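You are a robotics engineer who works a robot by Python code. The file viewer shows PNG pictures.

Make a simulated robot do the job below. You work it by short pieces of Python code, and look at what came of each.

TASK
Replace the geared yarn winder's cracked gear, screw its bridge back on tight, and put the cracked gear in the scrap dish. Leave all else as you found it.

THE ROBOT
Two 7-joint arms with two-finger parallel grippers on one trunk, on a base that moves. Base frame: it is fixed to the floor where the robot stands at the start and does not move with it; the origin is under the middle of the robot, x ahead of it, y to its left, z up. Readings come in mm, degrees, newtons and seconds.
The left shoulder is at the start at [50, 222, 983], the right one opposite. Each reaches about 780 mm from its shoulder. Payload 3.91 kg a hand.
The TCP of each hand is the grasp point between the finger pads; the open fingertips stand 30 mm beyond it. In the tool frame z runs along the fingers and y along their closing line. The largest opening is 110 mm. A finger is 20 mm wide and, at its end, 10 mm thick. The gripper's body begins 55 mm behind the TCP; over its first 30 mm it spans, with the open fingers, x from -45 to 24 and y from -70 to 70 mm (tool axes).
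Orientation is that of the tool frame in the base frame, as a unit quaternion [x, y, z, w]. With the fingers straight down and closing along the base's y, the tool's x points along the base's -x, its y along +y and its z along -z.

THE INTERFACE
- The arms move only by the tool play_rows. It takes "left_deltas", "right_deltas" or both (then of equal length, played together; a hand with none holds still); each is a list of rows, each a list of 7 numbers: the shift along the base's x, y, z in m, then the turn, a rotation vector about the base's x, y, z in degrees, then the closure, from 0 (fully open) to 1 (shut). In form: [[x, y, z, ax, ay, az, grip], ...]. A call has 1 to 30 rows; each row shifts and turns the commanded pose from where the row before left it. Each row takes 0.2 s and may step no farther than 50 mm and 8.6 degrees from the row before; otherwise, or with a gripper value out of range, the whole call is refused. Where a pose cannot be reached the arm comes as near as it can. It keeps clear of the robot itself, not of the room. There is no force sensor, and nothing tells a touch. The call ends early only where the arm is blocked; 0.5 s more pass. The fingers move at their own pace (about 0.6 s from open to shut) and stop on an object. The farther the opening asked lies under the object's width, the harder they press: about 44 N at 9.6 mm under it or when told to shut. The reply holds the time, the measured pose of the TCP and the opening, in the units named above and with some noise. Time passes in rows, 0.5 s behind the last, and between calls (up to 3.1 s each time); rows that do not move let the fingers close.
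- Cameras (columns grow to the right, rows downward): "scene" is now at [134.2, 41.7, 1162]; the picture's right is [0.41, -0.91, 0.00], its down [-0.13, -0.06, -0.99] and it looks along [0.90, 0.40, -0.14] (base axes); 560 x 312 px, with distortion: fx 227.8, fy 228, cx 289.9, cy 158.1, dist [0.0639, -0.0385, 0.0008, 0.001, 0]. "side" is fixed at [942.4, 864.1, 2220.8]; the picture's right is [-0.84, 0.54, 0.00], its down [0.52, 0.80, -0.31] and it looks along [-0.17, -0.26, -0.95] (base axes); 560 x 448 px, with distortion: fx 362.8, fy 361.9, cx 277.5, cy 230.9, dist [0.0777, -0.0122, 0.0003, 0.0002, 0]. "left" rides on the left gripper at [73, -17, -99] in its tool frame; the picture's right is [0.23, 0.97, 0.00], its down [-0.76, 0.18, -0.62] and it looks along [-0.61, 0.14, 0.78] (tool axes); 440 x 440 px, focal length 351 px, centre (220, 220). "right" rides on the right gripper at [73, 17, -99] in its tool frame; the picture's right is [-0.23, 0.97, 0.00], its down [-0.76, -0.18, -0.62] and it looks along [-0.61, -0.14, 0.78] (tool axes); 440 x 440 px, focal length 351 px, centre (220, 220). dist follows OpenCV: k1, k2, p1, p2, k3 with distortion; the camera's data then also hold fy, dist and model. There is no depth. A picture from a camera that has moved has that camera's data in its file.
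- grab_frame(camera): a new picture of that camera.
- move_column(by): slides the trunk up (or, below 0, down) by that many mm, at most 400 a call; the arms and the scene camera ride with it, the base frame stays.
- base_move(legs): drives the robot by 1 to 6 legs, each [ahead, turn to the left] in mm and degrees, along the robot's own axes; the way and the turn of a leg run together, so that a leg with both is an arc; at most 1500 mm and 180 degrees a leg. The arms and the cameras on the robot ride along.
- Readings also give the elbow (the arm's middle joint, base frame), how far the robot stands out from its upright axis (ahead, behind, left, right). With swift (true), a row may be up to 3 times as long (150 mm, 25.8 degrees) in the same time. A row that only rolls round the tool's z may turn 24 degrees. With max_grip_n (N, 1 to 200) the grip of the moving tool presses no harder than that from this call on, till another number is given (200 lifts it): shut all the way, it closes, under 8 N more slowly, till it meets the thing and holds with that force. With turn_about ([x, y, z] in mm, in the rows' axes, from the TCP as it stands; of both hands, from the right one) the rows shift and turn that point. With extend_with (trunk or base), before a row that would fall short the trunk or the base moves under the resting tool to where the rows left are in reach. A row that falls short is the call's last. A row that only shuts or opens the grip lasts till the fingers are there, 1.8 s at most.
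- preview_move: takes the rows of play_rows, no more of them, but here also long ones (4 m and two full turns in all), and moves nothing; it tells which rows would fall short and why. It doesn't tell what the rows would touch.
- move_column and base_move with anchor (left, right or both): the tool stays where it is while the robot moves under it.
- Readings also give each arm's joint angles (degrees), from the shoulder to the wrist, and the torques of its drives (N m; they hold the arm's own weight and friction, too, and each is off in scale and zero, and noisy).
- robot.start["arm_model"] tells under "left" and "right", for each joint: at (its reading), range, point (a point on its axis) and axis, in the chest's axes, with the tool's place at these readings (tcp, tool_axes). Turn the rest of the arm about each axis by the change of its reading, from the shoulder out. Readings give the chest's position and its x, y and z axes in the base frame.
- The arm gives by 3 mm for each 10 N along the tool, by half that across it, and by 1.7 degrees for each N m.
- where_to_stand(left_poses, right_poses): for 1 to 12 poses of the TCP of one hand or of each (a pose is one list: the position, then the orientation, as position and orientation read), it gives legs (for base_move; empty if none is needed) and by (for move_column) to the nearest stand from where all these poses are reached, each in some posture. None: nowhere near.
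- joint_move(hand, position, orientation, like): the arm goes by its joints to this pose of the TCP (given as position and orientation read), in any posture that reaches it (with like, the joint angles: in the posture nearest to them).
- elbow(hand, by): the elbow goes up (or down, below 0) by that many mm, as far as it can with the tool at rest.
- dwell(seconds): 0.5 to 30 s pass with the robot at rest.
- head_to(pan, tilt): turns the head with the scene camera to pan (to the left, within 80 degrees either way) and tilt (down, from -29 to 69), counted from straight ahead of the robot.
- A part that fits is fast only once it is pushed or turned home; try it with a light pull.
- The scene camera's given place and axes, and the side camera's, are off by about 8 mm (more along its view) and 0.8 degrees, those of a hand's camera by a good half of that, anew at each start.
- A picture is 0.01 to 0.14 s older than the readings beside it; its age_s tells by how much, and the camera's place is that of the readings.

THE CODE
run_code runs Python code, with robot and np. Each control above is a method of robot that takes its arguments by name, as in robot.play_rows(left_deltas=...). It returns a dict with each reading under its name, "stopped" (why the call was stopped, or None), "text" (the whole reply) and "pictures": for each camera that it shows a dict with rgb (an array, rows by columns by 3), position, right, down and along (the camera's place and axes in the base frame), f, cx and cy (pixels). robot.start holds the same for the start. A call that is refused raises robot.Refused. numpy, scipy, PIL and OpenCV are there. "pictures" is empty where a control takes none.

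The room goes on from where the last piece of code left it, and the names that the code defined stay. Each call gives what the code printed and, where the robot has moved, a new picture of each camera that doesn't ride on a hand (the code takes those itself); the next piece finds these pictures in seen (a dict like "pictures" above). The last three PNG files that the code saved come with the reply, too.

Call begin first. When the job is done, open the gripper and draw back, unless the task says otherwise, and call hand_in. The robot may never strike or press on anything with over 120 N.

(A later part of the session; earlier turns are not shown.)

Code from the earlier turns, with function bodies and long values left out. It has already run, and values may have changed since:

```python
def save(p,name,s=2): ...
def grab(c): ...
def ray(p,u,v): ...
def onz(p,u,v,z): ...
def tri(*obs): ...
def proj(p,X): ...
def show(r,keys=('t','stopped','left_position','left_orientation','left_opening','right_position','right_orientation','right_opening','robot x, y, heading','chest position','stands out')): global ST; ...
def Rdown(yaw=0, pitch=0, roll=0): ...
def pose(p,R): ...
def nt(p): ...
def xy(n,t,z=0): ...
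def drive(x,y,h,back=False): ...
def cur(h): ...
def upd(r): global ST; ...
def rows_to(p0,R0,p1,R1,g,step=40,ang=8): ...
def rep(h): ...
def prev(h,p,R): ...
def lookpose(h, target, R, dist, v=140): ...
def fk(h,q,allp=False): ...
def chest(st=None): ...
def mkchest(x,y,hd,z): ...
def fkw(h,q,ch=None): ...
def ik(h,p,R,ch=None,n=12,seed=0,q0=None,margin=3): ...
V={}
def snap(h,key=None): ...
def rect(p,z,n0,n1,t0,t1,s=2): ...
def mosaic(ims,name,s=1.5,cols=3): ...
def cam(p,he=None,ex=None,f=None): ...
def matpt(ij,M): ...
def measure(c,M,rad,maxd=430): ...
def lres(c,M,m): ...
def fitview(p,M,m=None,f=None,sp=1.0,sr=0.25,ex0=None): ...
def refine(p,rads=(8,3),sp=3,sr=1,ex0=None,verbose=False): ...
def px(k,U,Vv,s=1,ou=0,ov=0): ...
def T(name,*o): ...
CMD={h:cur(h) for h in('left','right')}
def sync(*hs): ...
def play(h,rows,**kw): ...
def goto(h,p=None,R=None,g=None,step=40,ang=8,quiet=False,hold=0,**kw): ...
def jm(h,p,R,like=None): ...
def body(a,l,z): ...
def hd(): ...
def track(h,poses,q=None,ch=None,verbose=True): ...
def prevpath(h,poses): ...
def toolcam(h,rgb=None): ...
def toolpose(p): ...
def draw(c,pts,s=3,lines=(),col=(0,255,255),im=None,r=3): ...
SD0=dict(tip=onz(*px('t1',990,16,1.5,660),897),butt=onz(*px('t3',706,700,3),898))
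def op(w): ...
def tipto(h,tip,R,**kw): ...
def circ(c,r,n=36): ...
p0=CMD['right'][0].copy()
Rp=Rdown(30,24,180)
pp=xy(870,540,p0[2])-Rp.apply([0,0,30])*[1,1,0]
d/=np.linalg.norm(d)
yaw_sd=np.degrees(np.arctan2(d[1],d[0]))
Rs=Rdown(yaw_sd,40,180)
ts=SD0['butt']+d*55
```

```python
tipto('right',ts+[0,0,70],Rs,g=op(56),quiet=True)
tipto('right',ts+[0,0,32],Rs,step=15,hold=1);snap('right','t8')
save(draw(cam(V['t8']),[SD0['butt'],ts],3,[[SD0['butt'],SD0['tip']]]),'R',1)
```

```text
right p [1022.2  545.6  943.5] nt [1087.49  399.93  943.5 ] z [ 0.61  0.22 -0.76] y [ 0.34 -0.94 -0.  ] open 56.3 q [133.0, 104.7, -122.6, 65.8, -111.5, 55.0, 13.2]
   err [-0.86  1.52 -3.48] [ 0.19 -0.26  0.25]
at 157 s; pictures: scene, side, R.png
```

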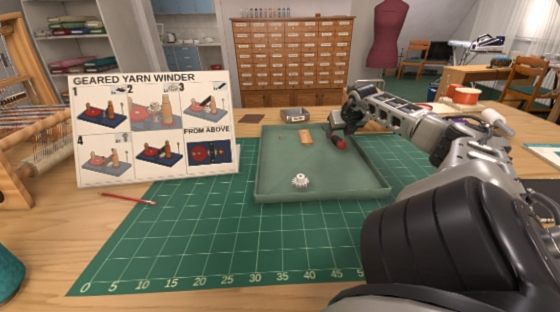

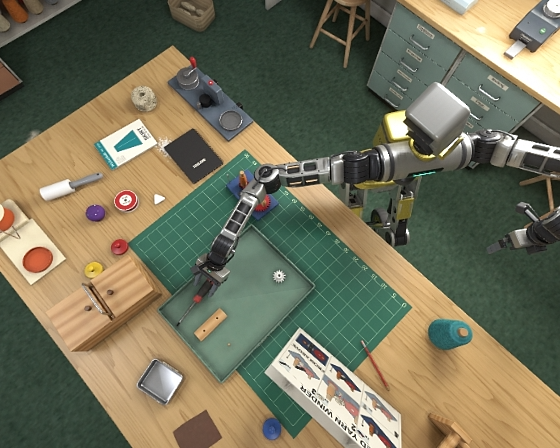

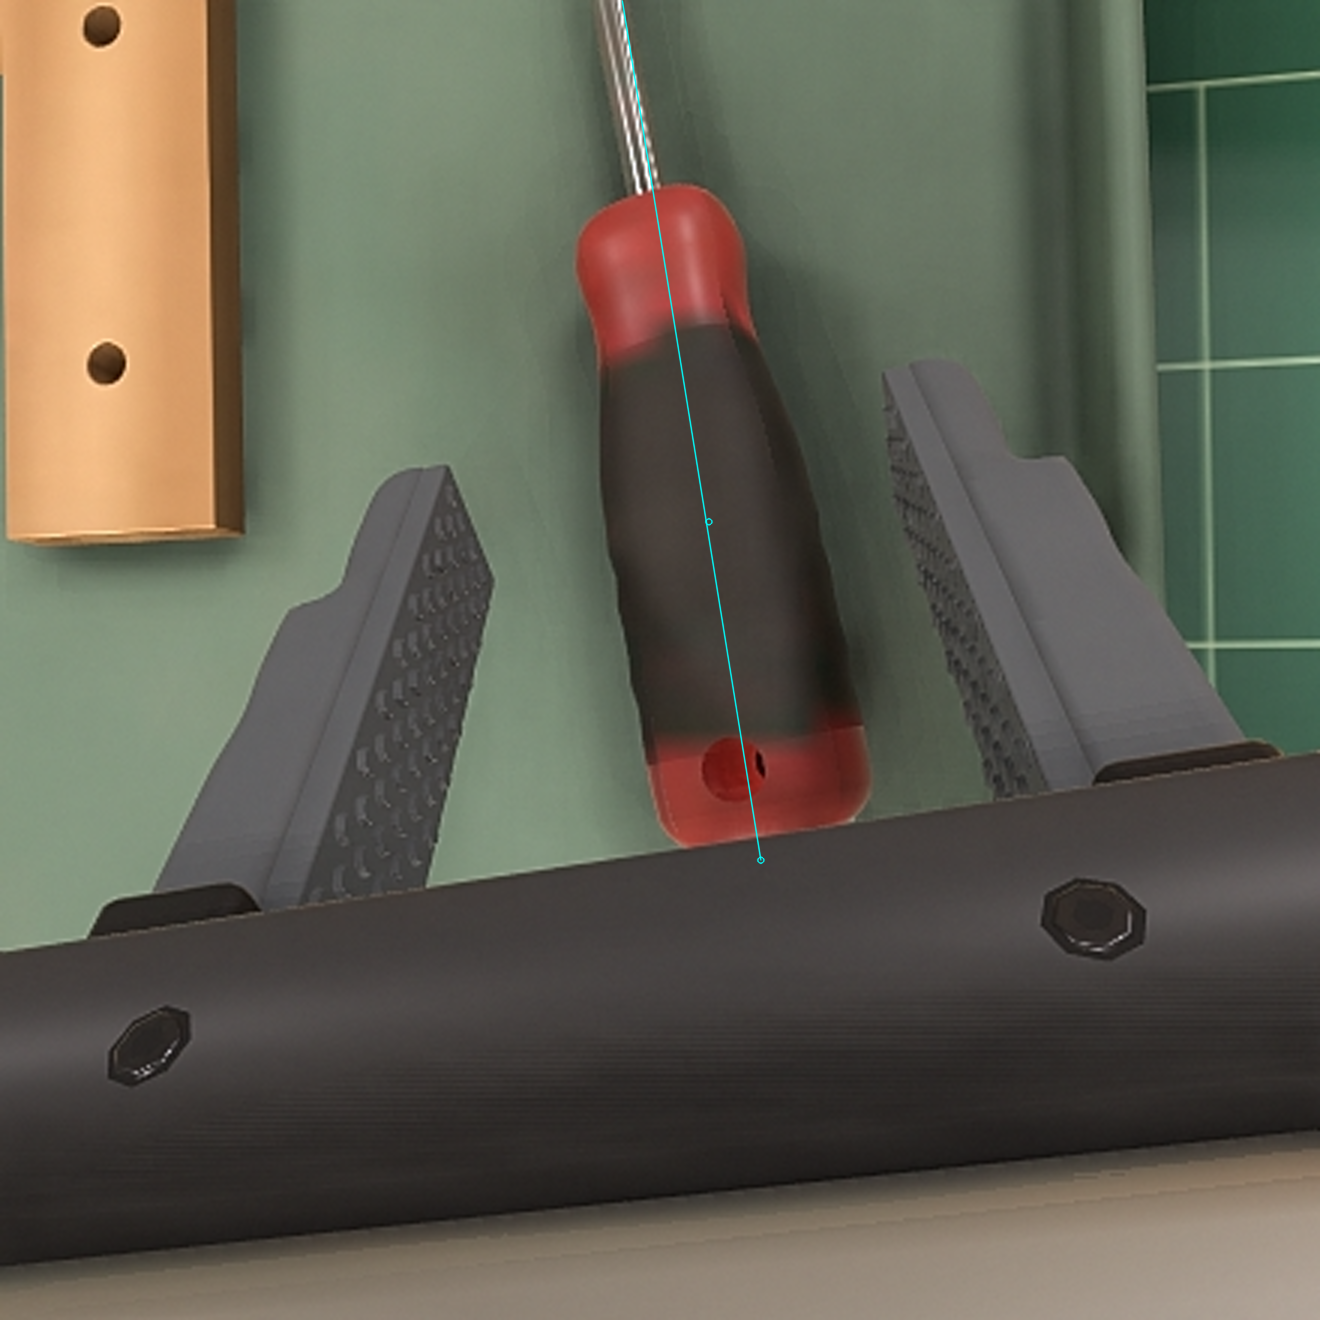

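```python
tipto('right',ts+[0,0,4],Rs,step=10,hold=1)
play('right',[[0,0,0,0,0,0,1.]]*3,max_grip_n=35);rep('right');snap('right','t9')
PSD=(CMD['right'][0].copy(),CMD['right'][1],cur('right')[0].copy())
goto('right',CMD['right'][0]+[0,0,90],step=15);snap('right','t10')
mosaic([V['t9'],V['t10']],'M',2,2)
```

```text
right p [1023.6  543.8  918.1] nt [1088.63  397.95  918.1 ] z [ 0.61  0.22 -0.76] y [ 0.34 -0.94 -0.  ] open 56.3 q [131.7, 104.5, -127.5, 64.6, -109.1, 49.4, 14.0]
   err [ 0.54 -0.28 -0.88] [ 0.19 -0.26  0.25]
right p [1023.6  543.6  918.1] nt [1088.6   397.75  918.1 ] z [ 0.6   0.22 -0.77] y [ 0.34 -0.94 -0.  ] open 32.9 q [131.6, 104.4, -127.4, 64.5, -109.0, 49.6, 13.9]
right p [1022.7  545.5 1006.5] nt [1087.97  399.76 1006.5 ] z [ 0.6   0.22 -0.77] y [ 0.34 -0.94 -0.  ] open 32.9 q [130.9, 101.9, -110.0, 65.6, -113.1, 65.5, 10.9]
   err [-0.36  1.42 -2.48] [ 0.04 -0.03  0.21]
at 161 s; pictures: scene, side, M.png
```

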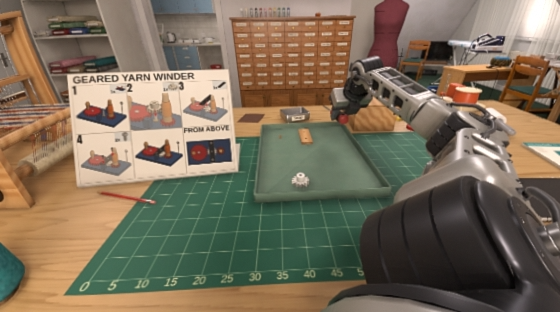

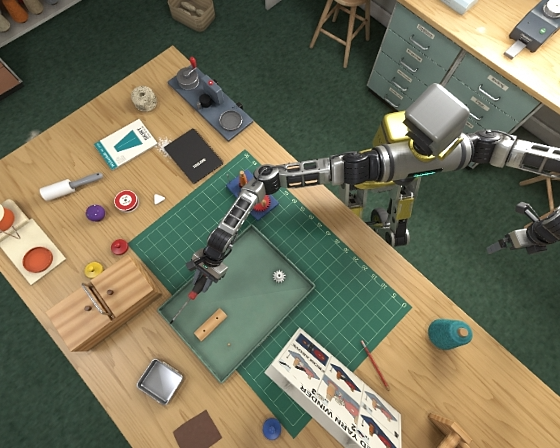

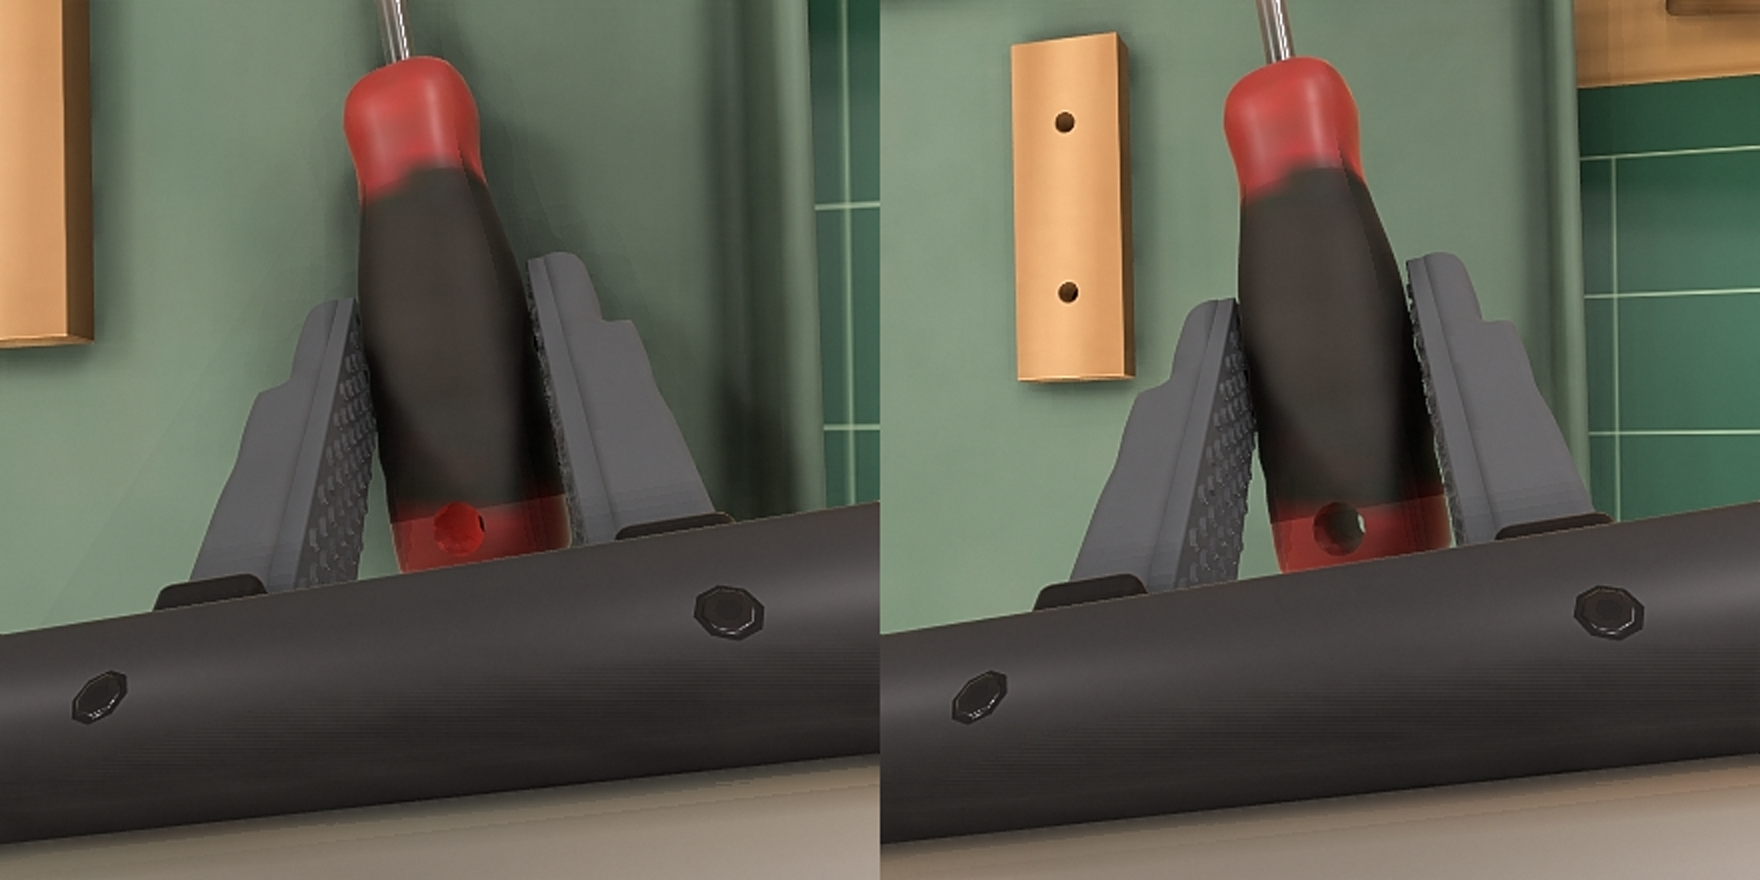

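```python
upd(robot.move_column(by=70));sync();rep('right')
PL=[(xy(950,500,1180),Rdown(30,40,180)),(xy(760,700,1200),Rdown(80,40,180)),(body(470,-130,1200),Rdown(hd()+20,40,180))]
print(nt(PL[-1][0]));track('right',PL);prevpath('right',PL)
```

```text
right p [1022.7  545.1 1074. ] nt [1087.92  399.36 1074.  ] z [ 0.6   0.22 -0.77] y [ 0.34 -0.94 -0.  ] open 32.9 q [133.0, 102.3, -111.7, 65.7, -113.7, 65.7, 10.7]
[ 596.42  869.1  1200.  ]
[ 950.  500. 1180.] [ 134.  105.  -95.  102. -114.   93.   26.] elbow [ 695.  277. 1148.]
[ 760.  700. 1200.] [ 138.   88. -104.  120.  -86.   80.   22.] elbow [ 731.  330. 1208.]
[ 596.  869. 1200.] [113.  47. -84. 115. -97.  77.  51.] elbow [ 741.  525. 1272.]
6 every row is in reach
at 163 s; pictures: scene, side
```

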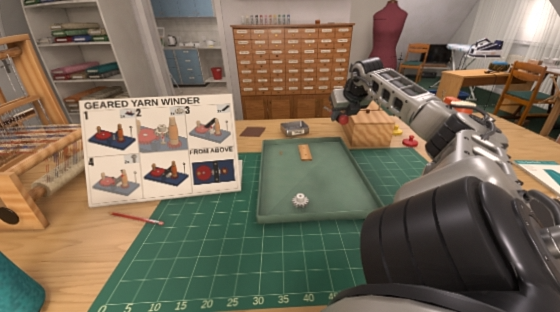

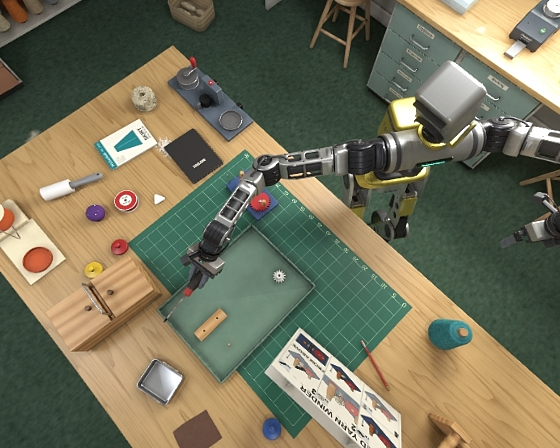

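```python
for p,R in PL: goto('right',p,R)
p=xy(230,250);drive(p[0],p[1],8,back=True);sync()
robot.head_to(pan=0,tilt=35)
print(nt(ST['robot x, y, heading'][:2]))
```

```text
right p [ 870.6  624.6 1183.8] nt [ 948.19  499.01 1183.8 ] z [ 0.56  0.32 -0.76] y [ 0.5  -0.87  0.  ] open 32.9 q [135.4, 104.2, -95.8, 102.4, -114.8, 95.0, 26.3]
   err [-1.66 -1.23  3.8 ] [-0.17 -0.22 -0.25]
right p [ 657.2  795.7 1204.4] nt [ 760.33  697.82 1204.4 ] z [ 0.11  0.64 -0.76] y [ 0.99 -0.17  0.  ] open 32.9 q [126.9, 87.3, -92.5, 119.3, -85.6, 81.3, 21.2]
   err [ 0.62 -2.11  4.4 ] [ 0.33 -0.1   0.22]
right p [ 468.7  945.  1200.5] nt [ 594.14  871.61 1200.5 ] z [ 0.04  0.64 -0.77] y [ 1.   -0.05  0.01] open 32.9 q [121.1, 46.6, -94.1, 114.6, -93.6, 72.1, 51.8]
   err [-2.61  2.17  0.5 ] [-0.14 -0.36 -0.1 ]
{'t': 172.7, 'stopped': 'stopped in leg 2: the robot was blocked; the commanded pose is now the measured one', 'left_position': [-39.9, 914.2, 1198.5], 'left_orientation': [0.733, -0.681, 0.003, -0.001], 'left_opening': 110.2, 'right_position': [262.1, 1009.3, 1201.5], 'right_orientation': [0.508, 0.791, 0.186, -0.285], 'right_opening': 32.9, 'robot x, y, heading': [173.4, 531.0, 94.6], 'chest position': [173.3, 530.8, 1184.2], 'stands out': [504.0, 293.0, 475.0, 486.0]}
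[244.74 502.13]
at 174 s; pictures: scene, side
```

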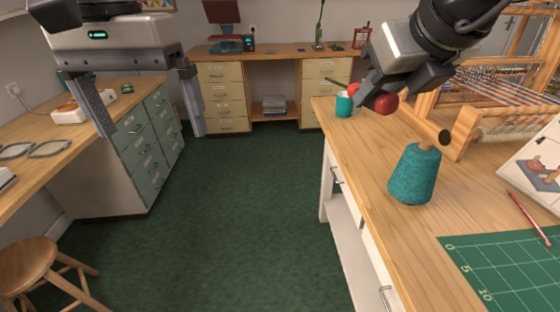

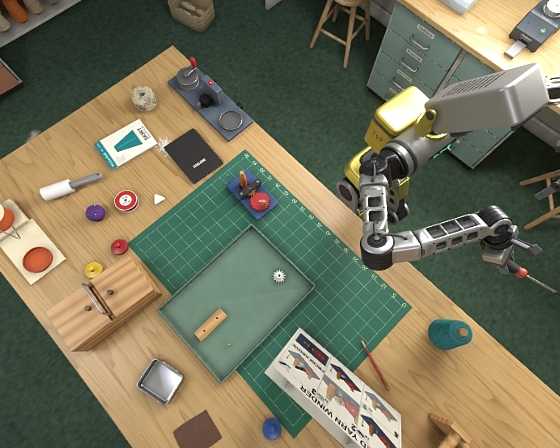

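```python
print(ST['text'] if 'text' in ST else '')
# table edge from the scene camera now and from side camera
C=grab('scene');save(C,'C',3)
for u,v in[(313,98),(340,195),(373,311)]: print(nt(onz(C,u,v,878)))
S2=grab('side');save(S2['rgb'][60:330,230:500],'S',4)
```

```text
t: 172.7
left_position: [-39.9, 914.2, 1198.5]
left_orientation: [0.733, -0.681, 0.003, -0.001]
left_opening: 110.2
left_joint angles: [120.1, 43.7, -90.1, 100.3, 116.2, -105.7, 60.2]
left_joint torques: [15.6, -1.26, 5.03, -2.57, -0.08, 0.03, -0.02]
left_elbow: [-258.7, 748.9, 1303.0]
right_position: [262.1, 1009.3, 1201.5]
right_orientation: [0.508, 0.791, 0.186, -0.285]
right_opening: 32.9
right_joint angles: [121.0, 46.8, -94.0, 114.6, -93.5, 72.1, 51.6]
right_joint torques: [16.09, -0.46, 5.59, -2.38, -0.68, -0.44, 0.1]
right_elbow: [578.1, 799.5, 1297.1]
trunk travel left (down, up): [-428.0, 54.0]
robot x, y, heading: [173.4, 531.0, 94.6]
stands out: [504.0, 293.0, 475.0, 486.0]
chest position: [173.3, 530.8, 1184.2]
chest axes: [[-0.0774, 0.997, 0.0006], [-0.997, -0.0774, 0.0], [0.0001, -0.0006, 1.0]]
head pan, tilt: [-60.0, 30.0]
stopped in leg 2: the robot was blocked; the commanded pose is now the measured one
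[ 448.86 1811.44  878.  ]
[ 416.6  1080.79  878.  ]
[404.19 804.96 878.  ]
at 174 s; pictures: C.png, S.png
```

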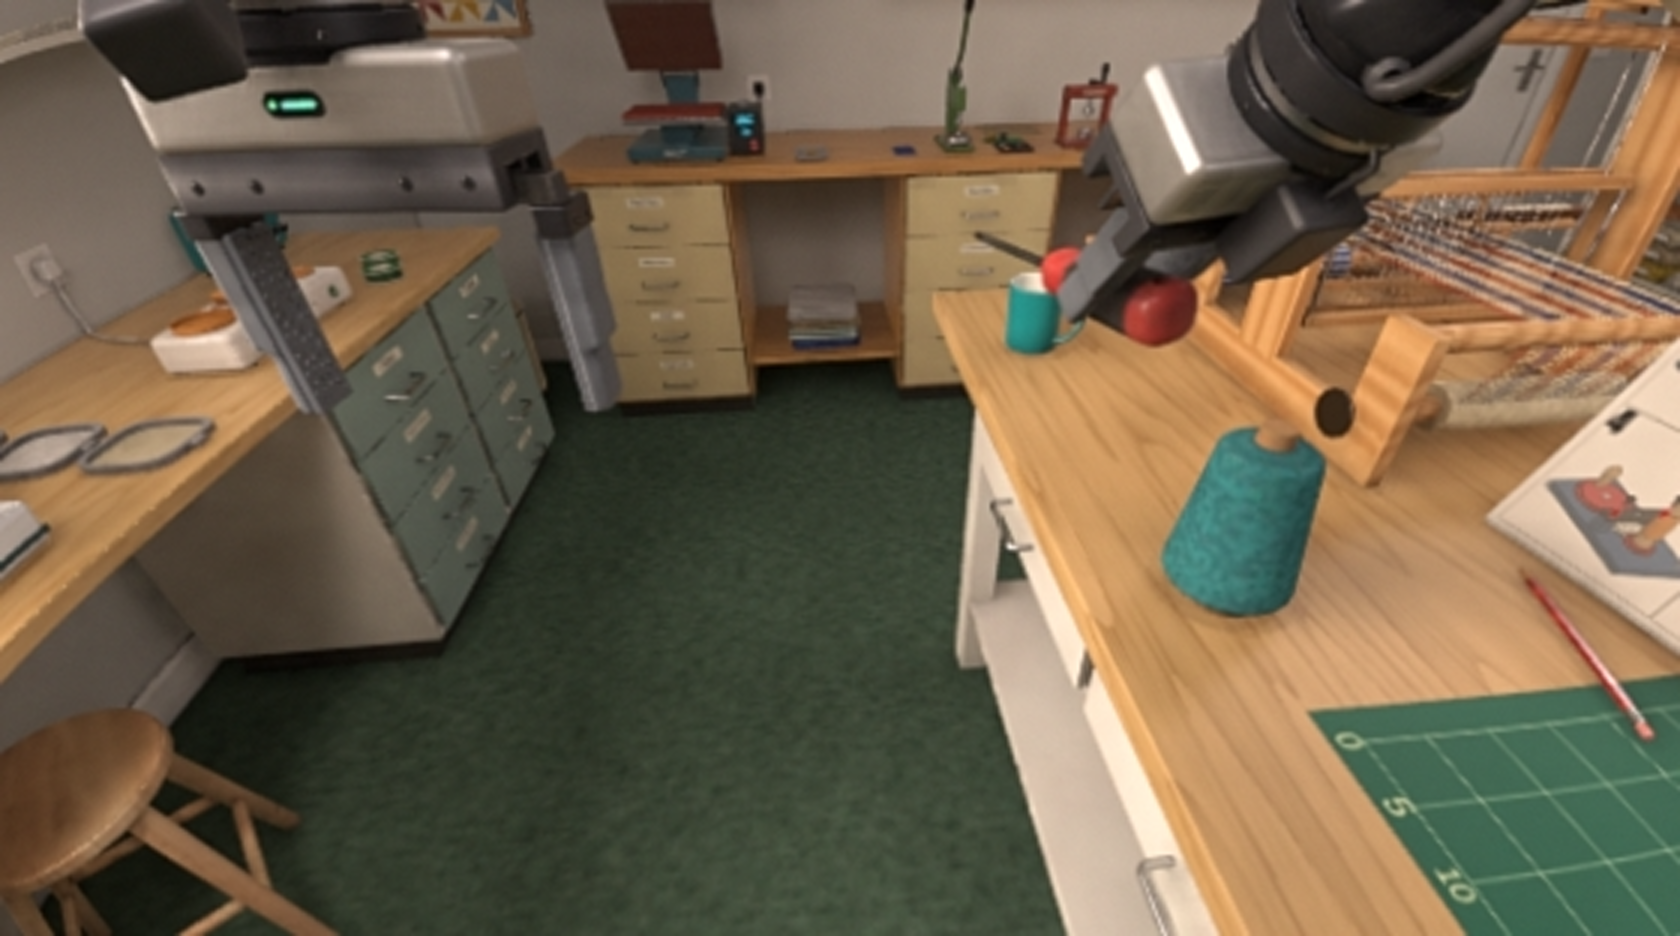

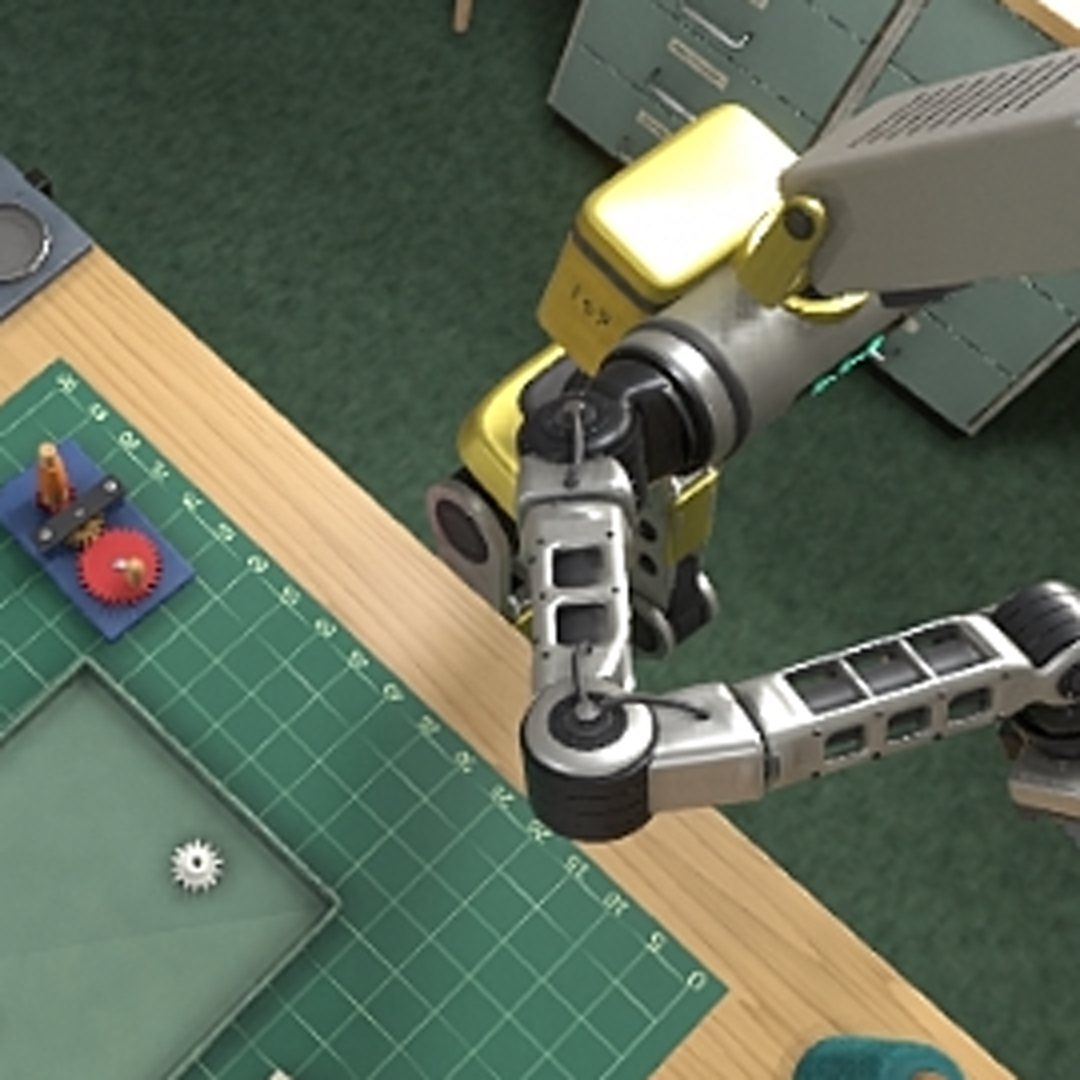

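```python
for u,v in[(520/3,138/3),(230+92/4,60+245/4),(230+430/4,60+550/4),(230+725/4,60+815/4),(230+1000/4,60+1068/4)]: print('side',nt(onz(S2,u,v,879)))
S0=robot.start['pictures']['side']
save(rect(S0,879,350,750,-600,1400,0.8),'rect',1)
for k in('r4','l7'): pass
C0=robot.start['pictures']['scene']
save(rect(C0,879,350,750,-600,1400,0.8),'rect2',1)
```

```text
side [ 539.63 -595.18  879.  ]
side [516.35 -56.03 879.  ]
side [487.32 439.66 879.  ]
side [467.53 814.91 879.  ]
side [ 457.61 1120.34  879.  ]
at 174 s; pictures: rect.png, rect2.png
```

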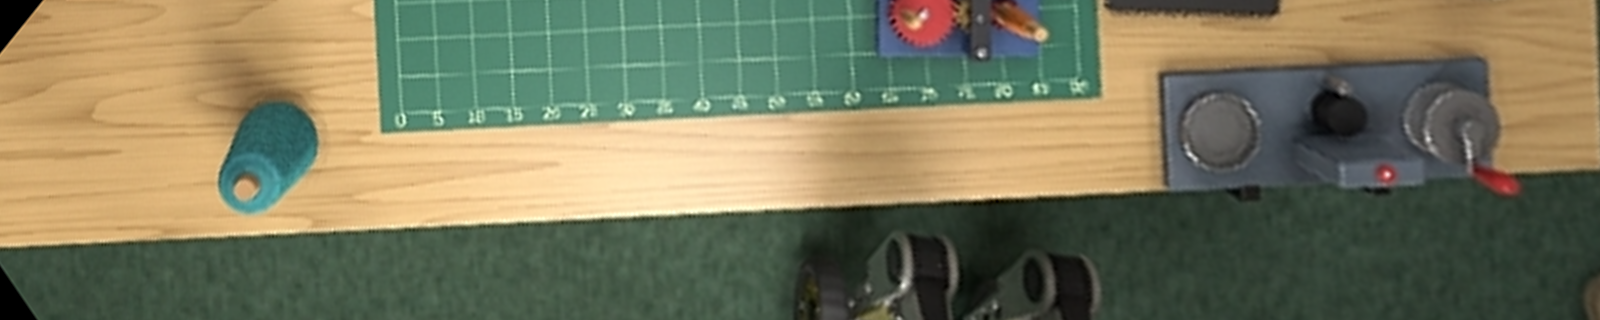

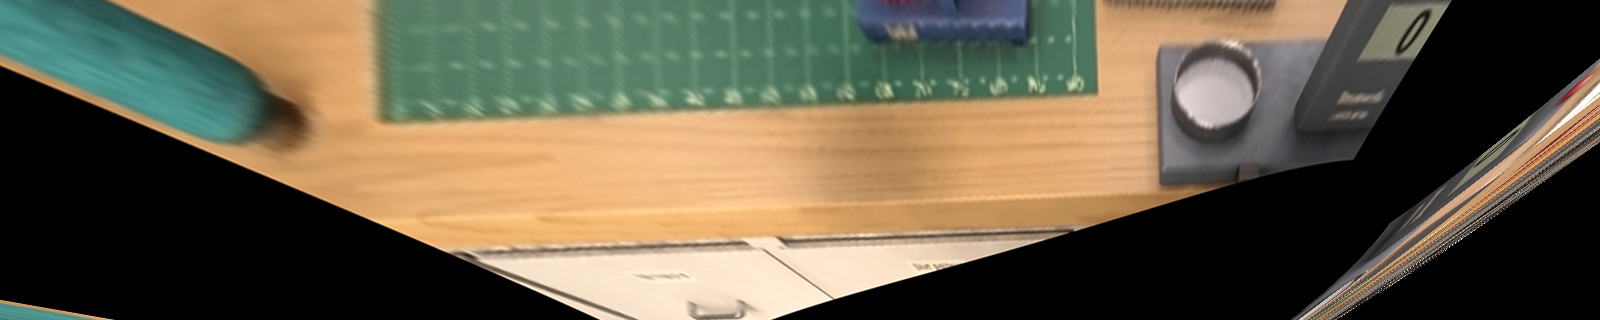

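```python
goto('left',body(430,130,1080),Rdown(hd(),0,140));snap('left','b0');save(V['b0'],'L',3)
```

```text
left p [   8.6  950.6 1078.2] nt [ 139.17  940.4  1078.2 ] z [ 0.   -0.01 -1.  ] y [ 0.71  0.7  -0.  ] open 110.2 q [97.1, 36.4, -84.2, 101.9, 98.0, -98.6, -73.5]
   err [-0.73  1.41 -1.8 ] [-0.3  -0.12 -0.14]
at 178 s; pictures: scene, side, L.png
```

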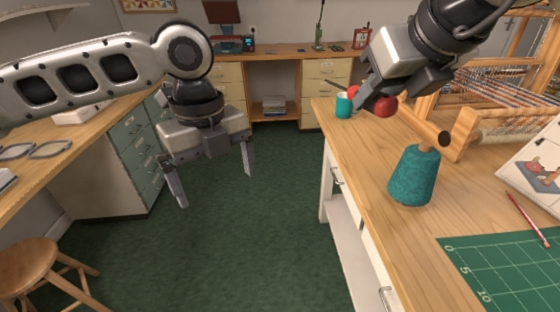

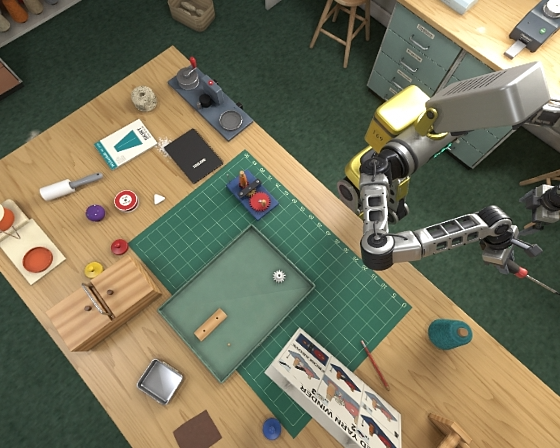

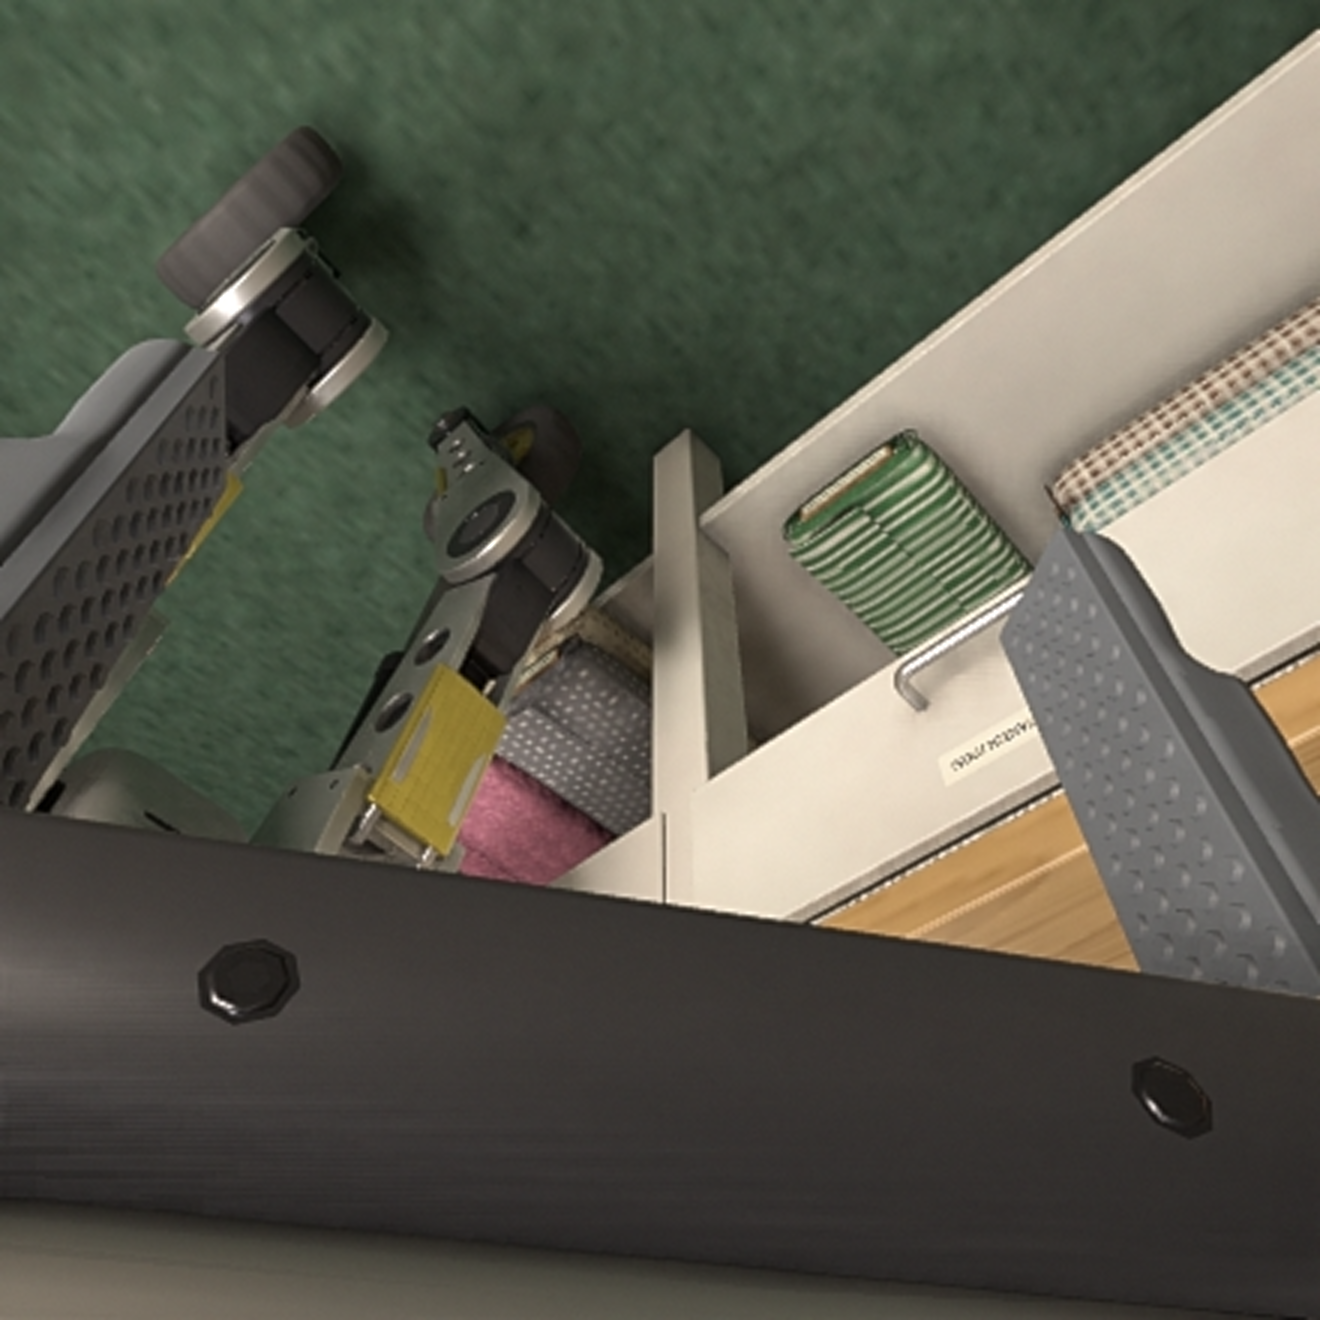

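```python
for name,U,Vv,z in[('leg',688,428,0),('wheelR',565,420,100),('wheelL',300,128,100),('kneeR',600,575,420),('handle',897,685,770),('handlefoot',920,708,770),('edge',900,940,879)]:
    print(name,nt(onz(*px('b0',U,Vv,3),z)))
goto('left',body(400,60,1060),Rdown(hd()+205,25,0));snap('left','b1');save(V['b1'],'L',3)
```

```text
leg [555.76 644.95   0.  ]
wheelR [420.84 575.64 100.  ]
wheelL [ 46.56 587.01 100.  ]
kneeR [446.02 623.62 420.  ]
handle [422.45 864.87 770.  ]
handlefoot [443.28 865.77 770.  ]
edge [463.52 818.87 879.  ]
left p [  81.1  924.2 1061.6] nt [ 207.36  904.28 1061.6 ] z [ 0.21 -0.36 -0.91] y [0.87 0.49 0.  ] open 110.2 q [88.1, 26.8, -79.2, 90.4, 113.5, -99.6, -87.3]
   err [-0.41 -0.6   1.6 ] [ 0.26 -0.01 -0.05]
at 180 s; pictures: scene, side, L.png
```

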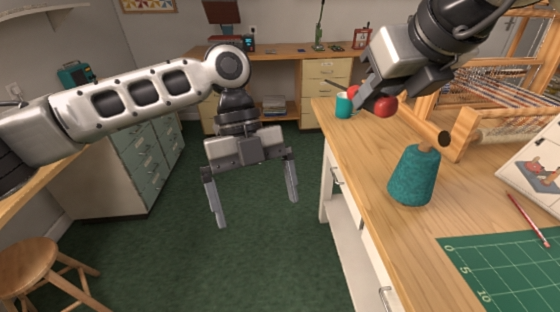

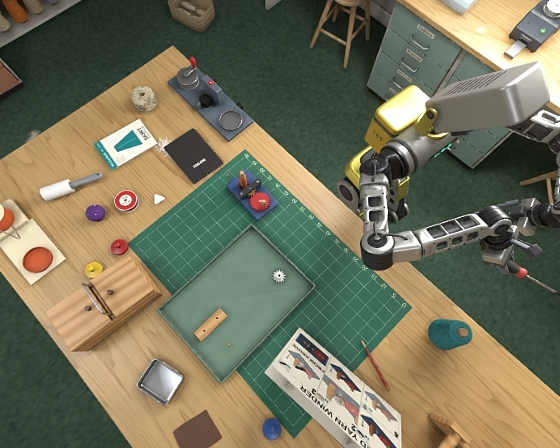

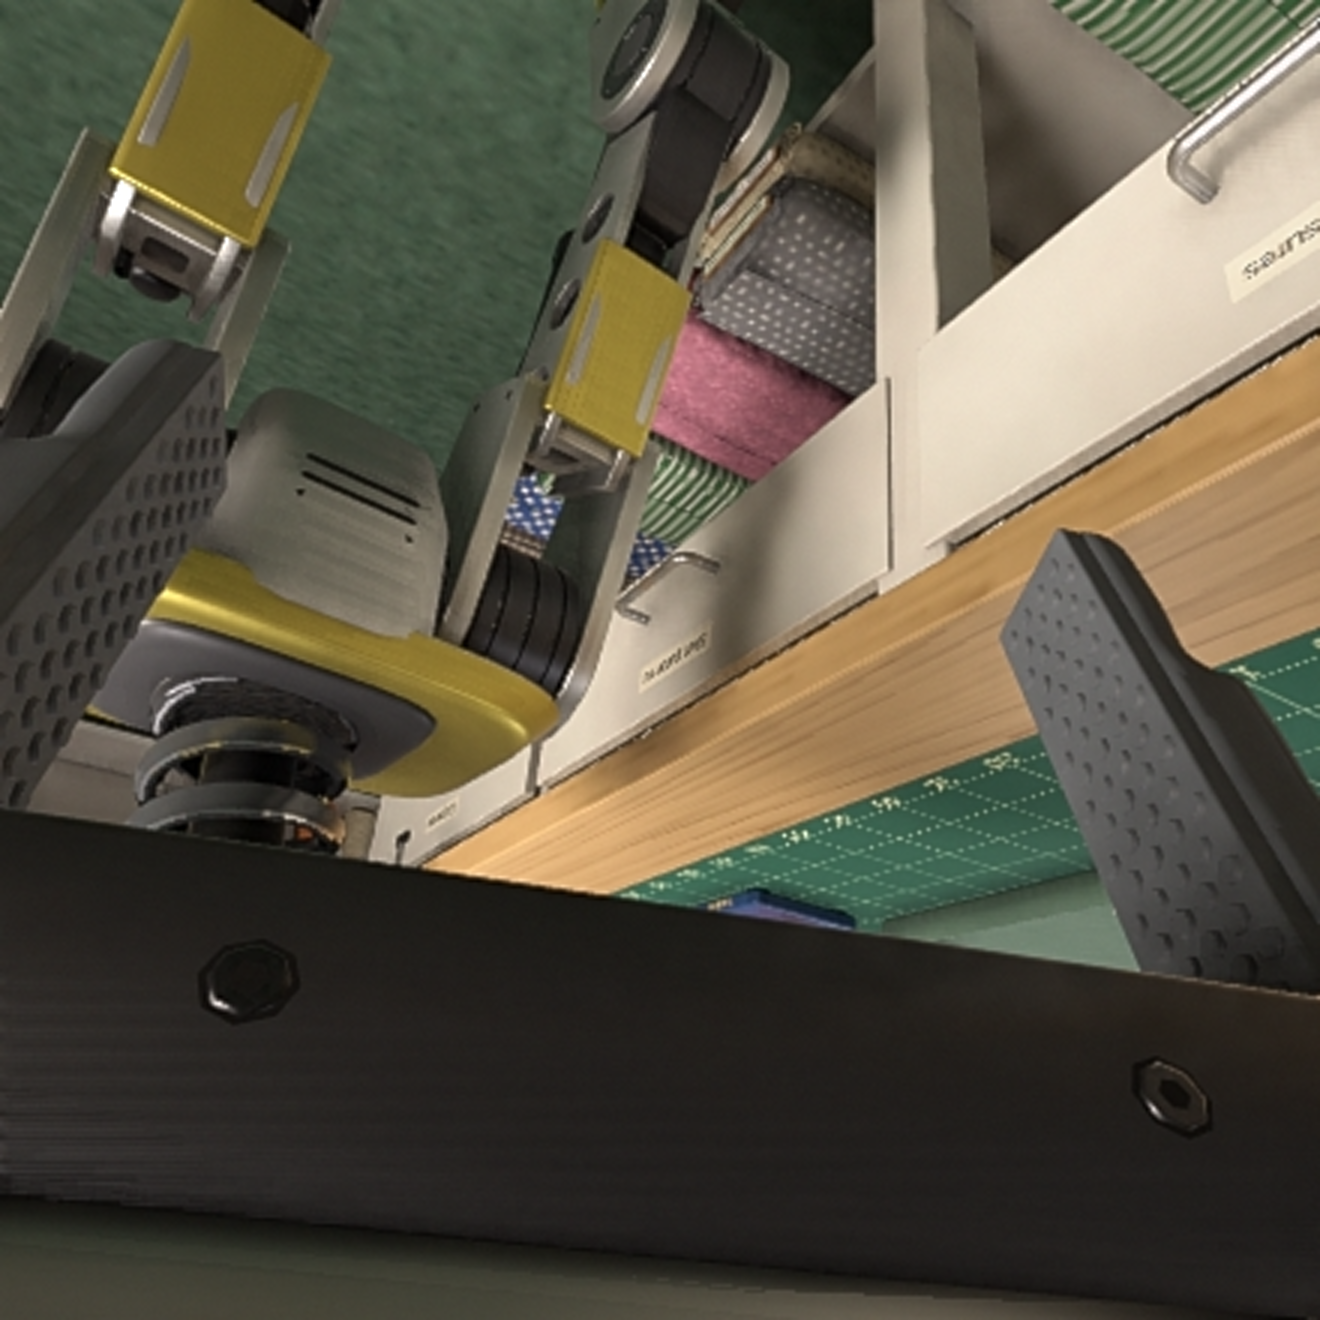

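```python
goto('left',body(400,180,1200),Rdown(hd(),0,60),quiet=True)
p=xy(110,250);drive(p[0],p[1],11,back=True);sync()
print(nt(ST['robot x, y, heading'][:2]))
```

```text
{'t': 188.7, 'stopped': None, 'left_position': [432.4, 519.3, 1200.0], 'left_orientation': [0.412, 0.911, 0.002, 0.0], 'left_opening': 110.2, 'right_position': [561.6, 233.4, 1200.7], 'right_orientation': [0.904, 0.256, 0.329, -0.091], 'right_opening': 32.3, 'robot x, y, heading': [75.0, 263.0, 11.4], 'chest position': [75.0, 264.0, 1190.7], 'stands out': [505.0, 293.0, 472.0, 487.0]}
[110.44 250.2 ]
at 189 s; pictures: scene, side
```

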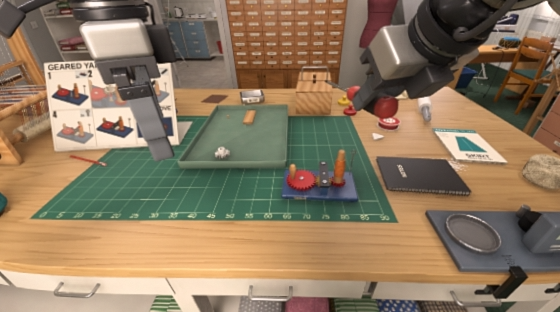

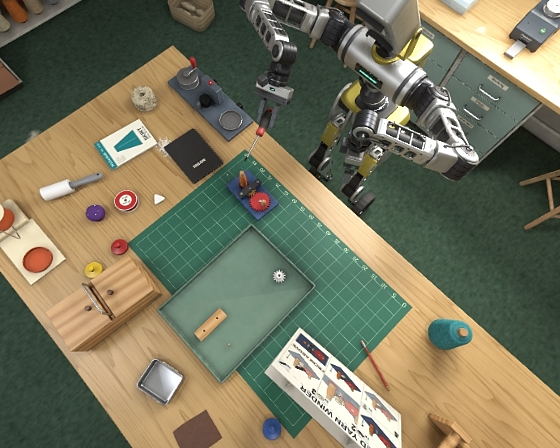

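```python
show(robot.base_move(legs=[[110,0]]));sync();print(nt(ST['robot x, y, heading'][:2]))
goto('left',xy(560,680,1200),Rdown(8,0,30),quiet=True)
Rm_=Rdown(88,40,180);tm=xy(680,480,891)
PL=[(xy(660,330,1130),Rdown(70,40,180)),(tm+[0,0,90]-Rm_.apply([0,0,30]),Rm_),(tm-Rm_.apply([0,0,30]),Rm_)]
track('right',PL);prevpath('right',PL);rep('left');rep('right')
```

```text
{'t': 190.1, 'stopped': None, 'left_position': [535.9, 539.4, 1200.8], 'left_orientation': [0.411, 0.912, 0.0, 0.001], 'left_opening': 110.2, 'right_position': [664.6, 255.6, 1200.2], 'right_orientation': [0.905, 0.256, 0.328, -0.091], 'right_opening': 32.3, 'robot x, y, heading': [173.8, 285.7, 11.4], 'chest position': [177.9, 285.0, 1191.7], 'stands out': [505.0, 293.0, 472.0, 487.0]}
[211.42 259.1 ]
[ 660.  330. 1130.] [100.  27. -85. 107. -95.  59.  26.] elbow [ 556.  -61. 1241.]
[ 677.  461. 1004.] [ 84.   3. -90.  77. -94.  49.  -3.] elbow [ 575.   64. 1158.]
[677. 461. 914.] [  70.    1.  -88.   71. -104.   46.   -9.] elbow [ 558.   70. 1089.]
5 every row is in reach
left p [ 460.2  752.5 1200. ] nt [ 559.26  682.11 1200.  ] z [-0.  0. -1.] y [0.37 0.93 0.  ] open 110.2 q [134.4, 72.5, -105.1, 97.2, 107.1, -115.5, -6.6]
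right p [ 664.7  255.5 1200.6] nt [ 693.51  161.72 1200.6 ] z [ 0.55  0.33 -0.77] y [ 0.52 -0.85  0.01] open 32.3 q [120.6, 46.9, -94.1, 115.1, -94.1, 71.8, 52.0]
at 192 s; pictures: scene, side
```

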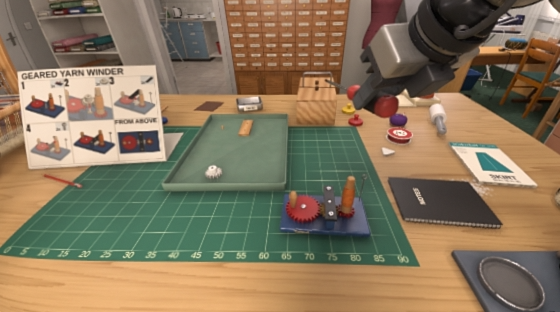

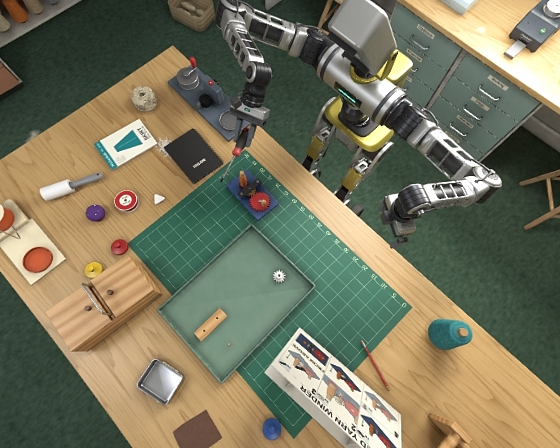

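```python
goto('right',*PL[0],quiet=True);goto('right',*PL[1],quiet=True)
tipto('right',tm+[0,0,12],Rm_,step=20,hold=1);print(nt(ST['right_elbow']))
p=snap('right','m0');refine(p,verbose=True);print(toolpose(p)[0]-p['tp']);save(p,'R',2)
```

```text
right p [606.1 551.8 925. ] nt [676.19 463.26 925.  ] z [ 0.02  0.64 -0.76] y [ 1.   -0.04 -0.  ] open 32.3 q [79.8, 0.6, -99.6, 71.9, -93.1, 37.7, -5.7]
   err [-0.8   2.17 -0.98] [ 0.13  0.13 -0.02]
[ 571.78   75.33 1133.6 ]
refined [-4.33 -0.    1.69 -0.02 -0.16 -0.06] (58, 0.18)
[-3.58  0.41 -0.29]
at 196 s; pictures: scene, side, R.png
```

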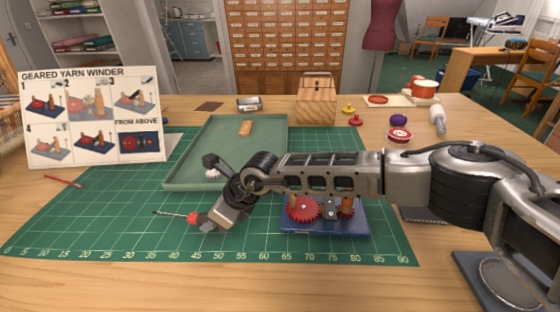

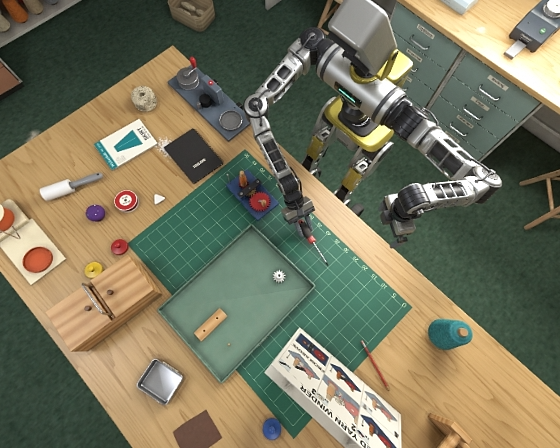

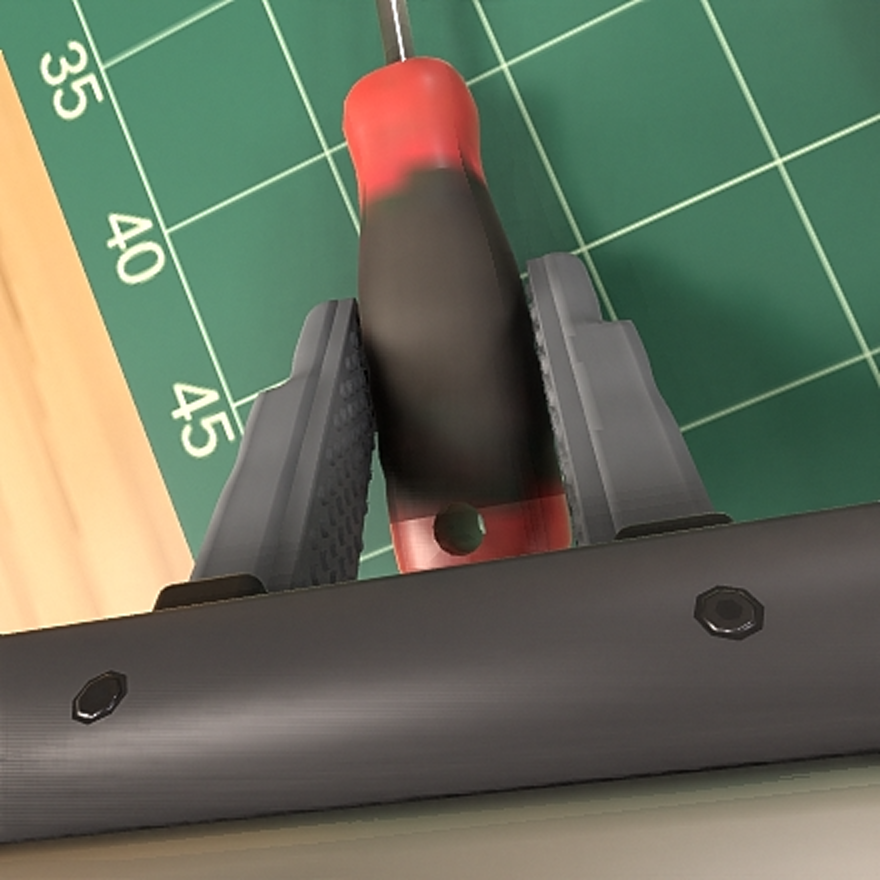

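```python
tipto('right',tm+[0,0,-0.5],Rm_,step=4,hold=1)
for w in(36,42,56): play('right',[[0,0,0,0,0,0,op(w)]]*2)
snap('right','m1')
tipto('right',tm+[0,0,90],Rm_,step=20,quiet=True)
tipto('right',tm+[0,30,140],Rdown(88,35,180),quiet=True,g=0);p=snap('right','m2');refine(p,verbose=True)
mosaic([V['m1'],V['m2']],'M',2,2)
```

```text
right p [608.  549.7 914.6] nt [677.78 460.92 914.6 ] z [ 0.02  0.64 -0.77] y [ 1.   -0.04 -0.  ] open 32.3 q [78.5, 0.6, -100.0, 70.9, -93.2, 37.0, -6.8]
   err [1.1  0.07 1.12] [ 0.05  0.11 -0.2 ]
refined [-5.71 -2.22  0.53 -0.36  0.03 -0.05] (164, 0.13)
at 202 s; pictures: scene, side, M.png
```

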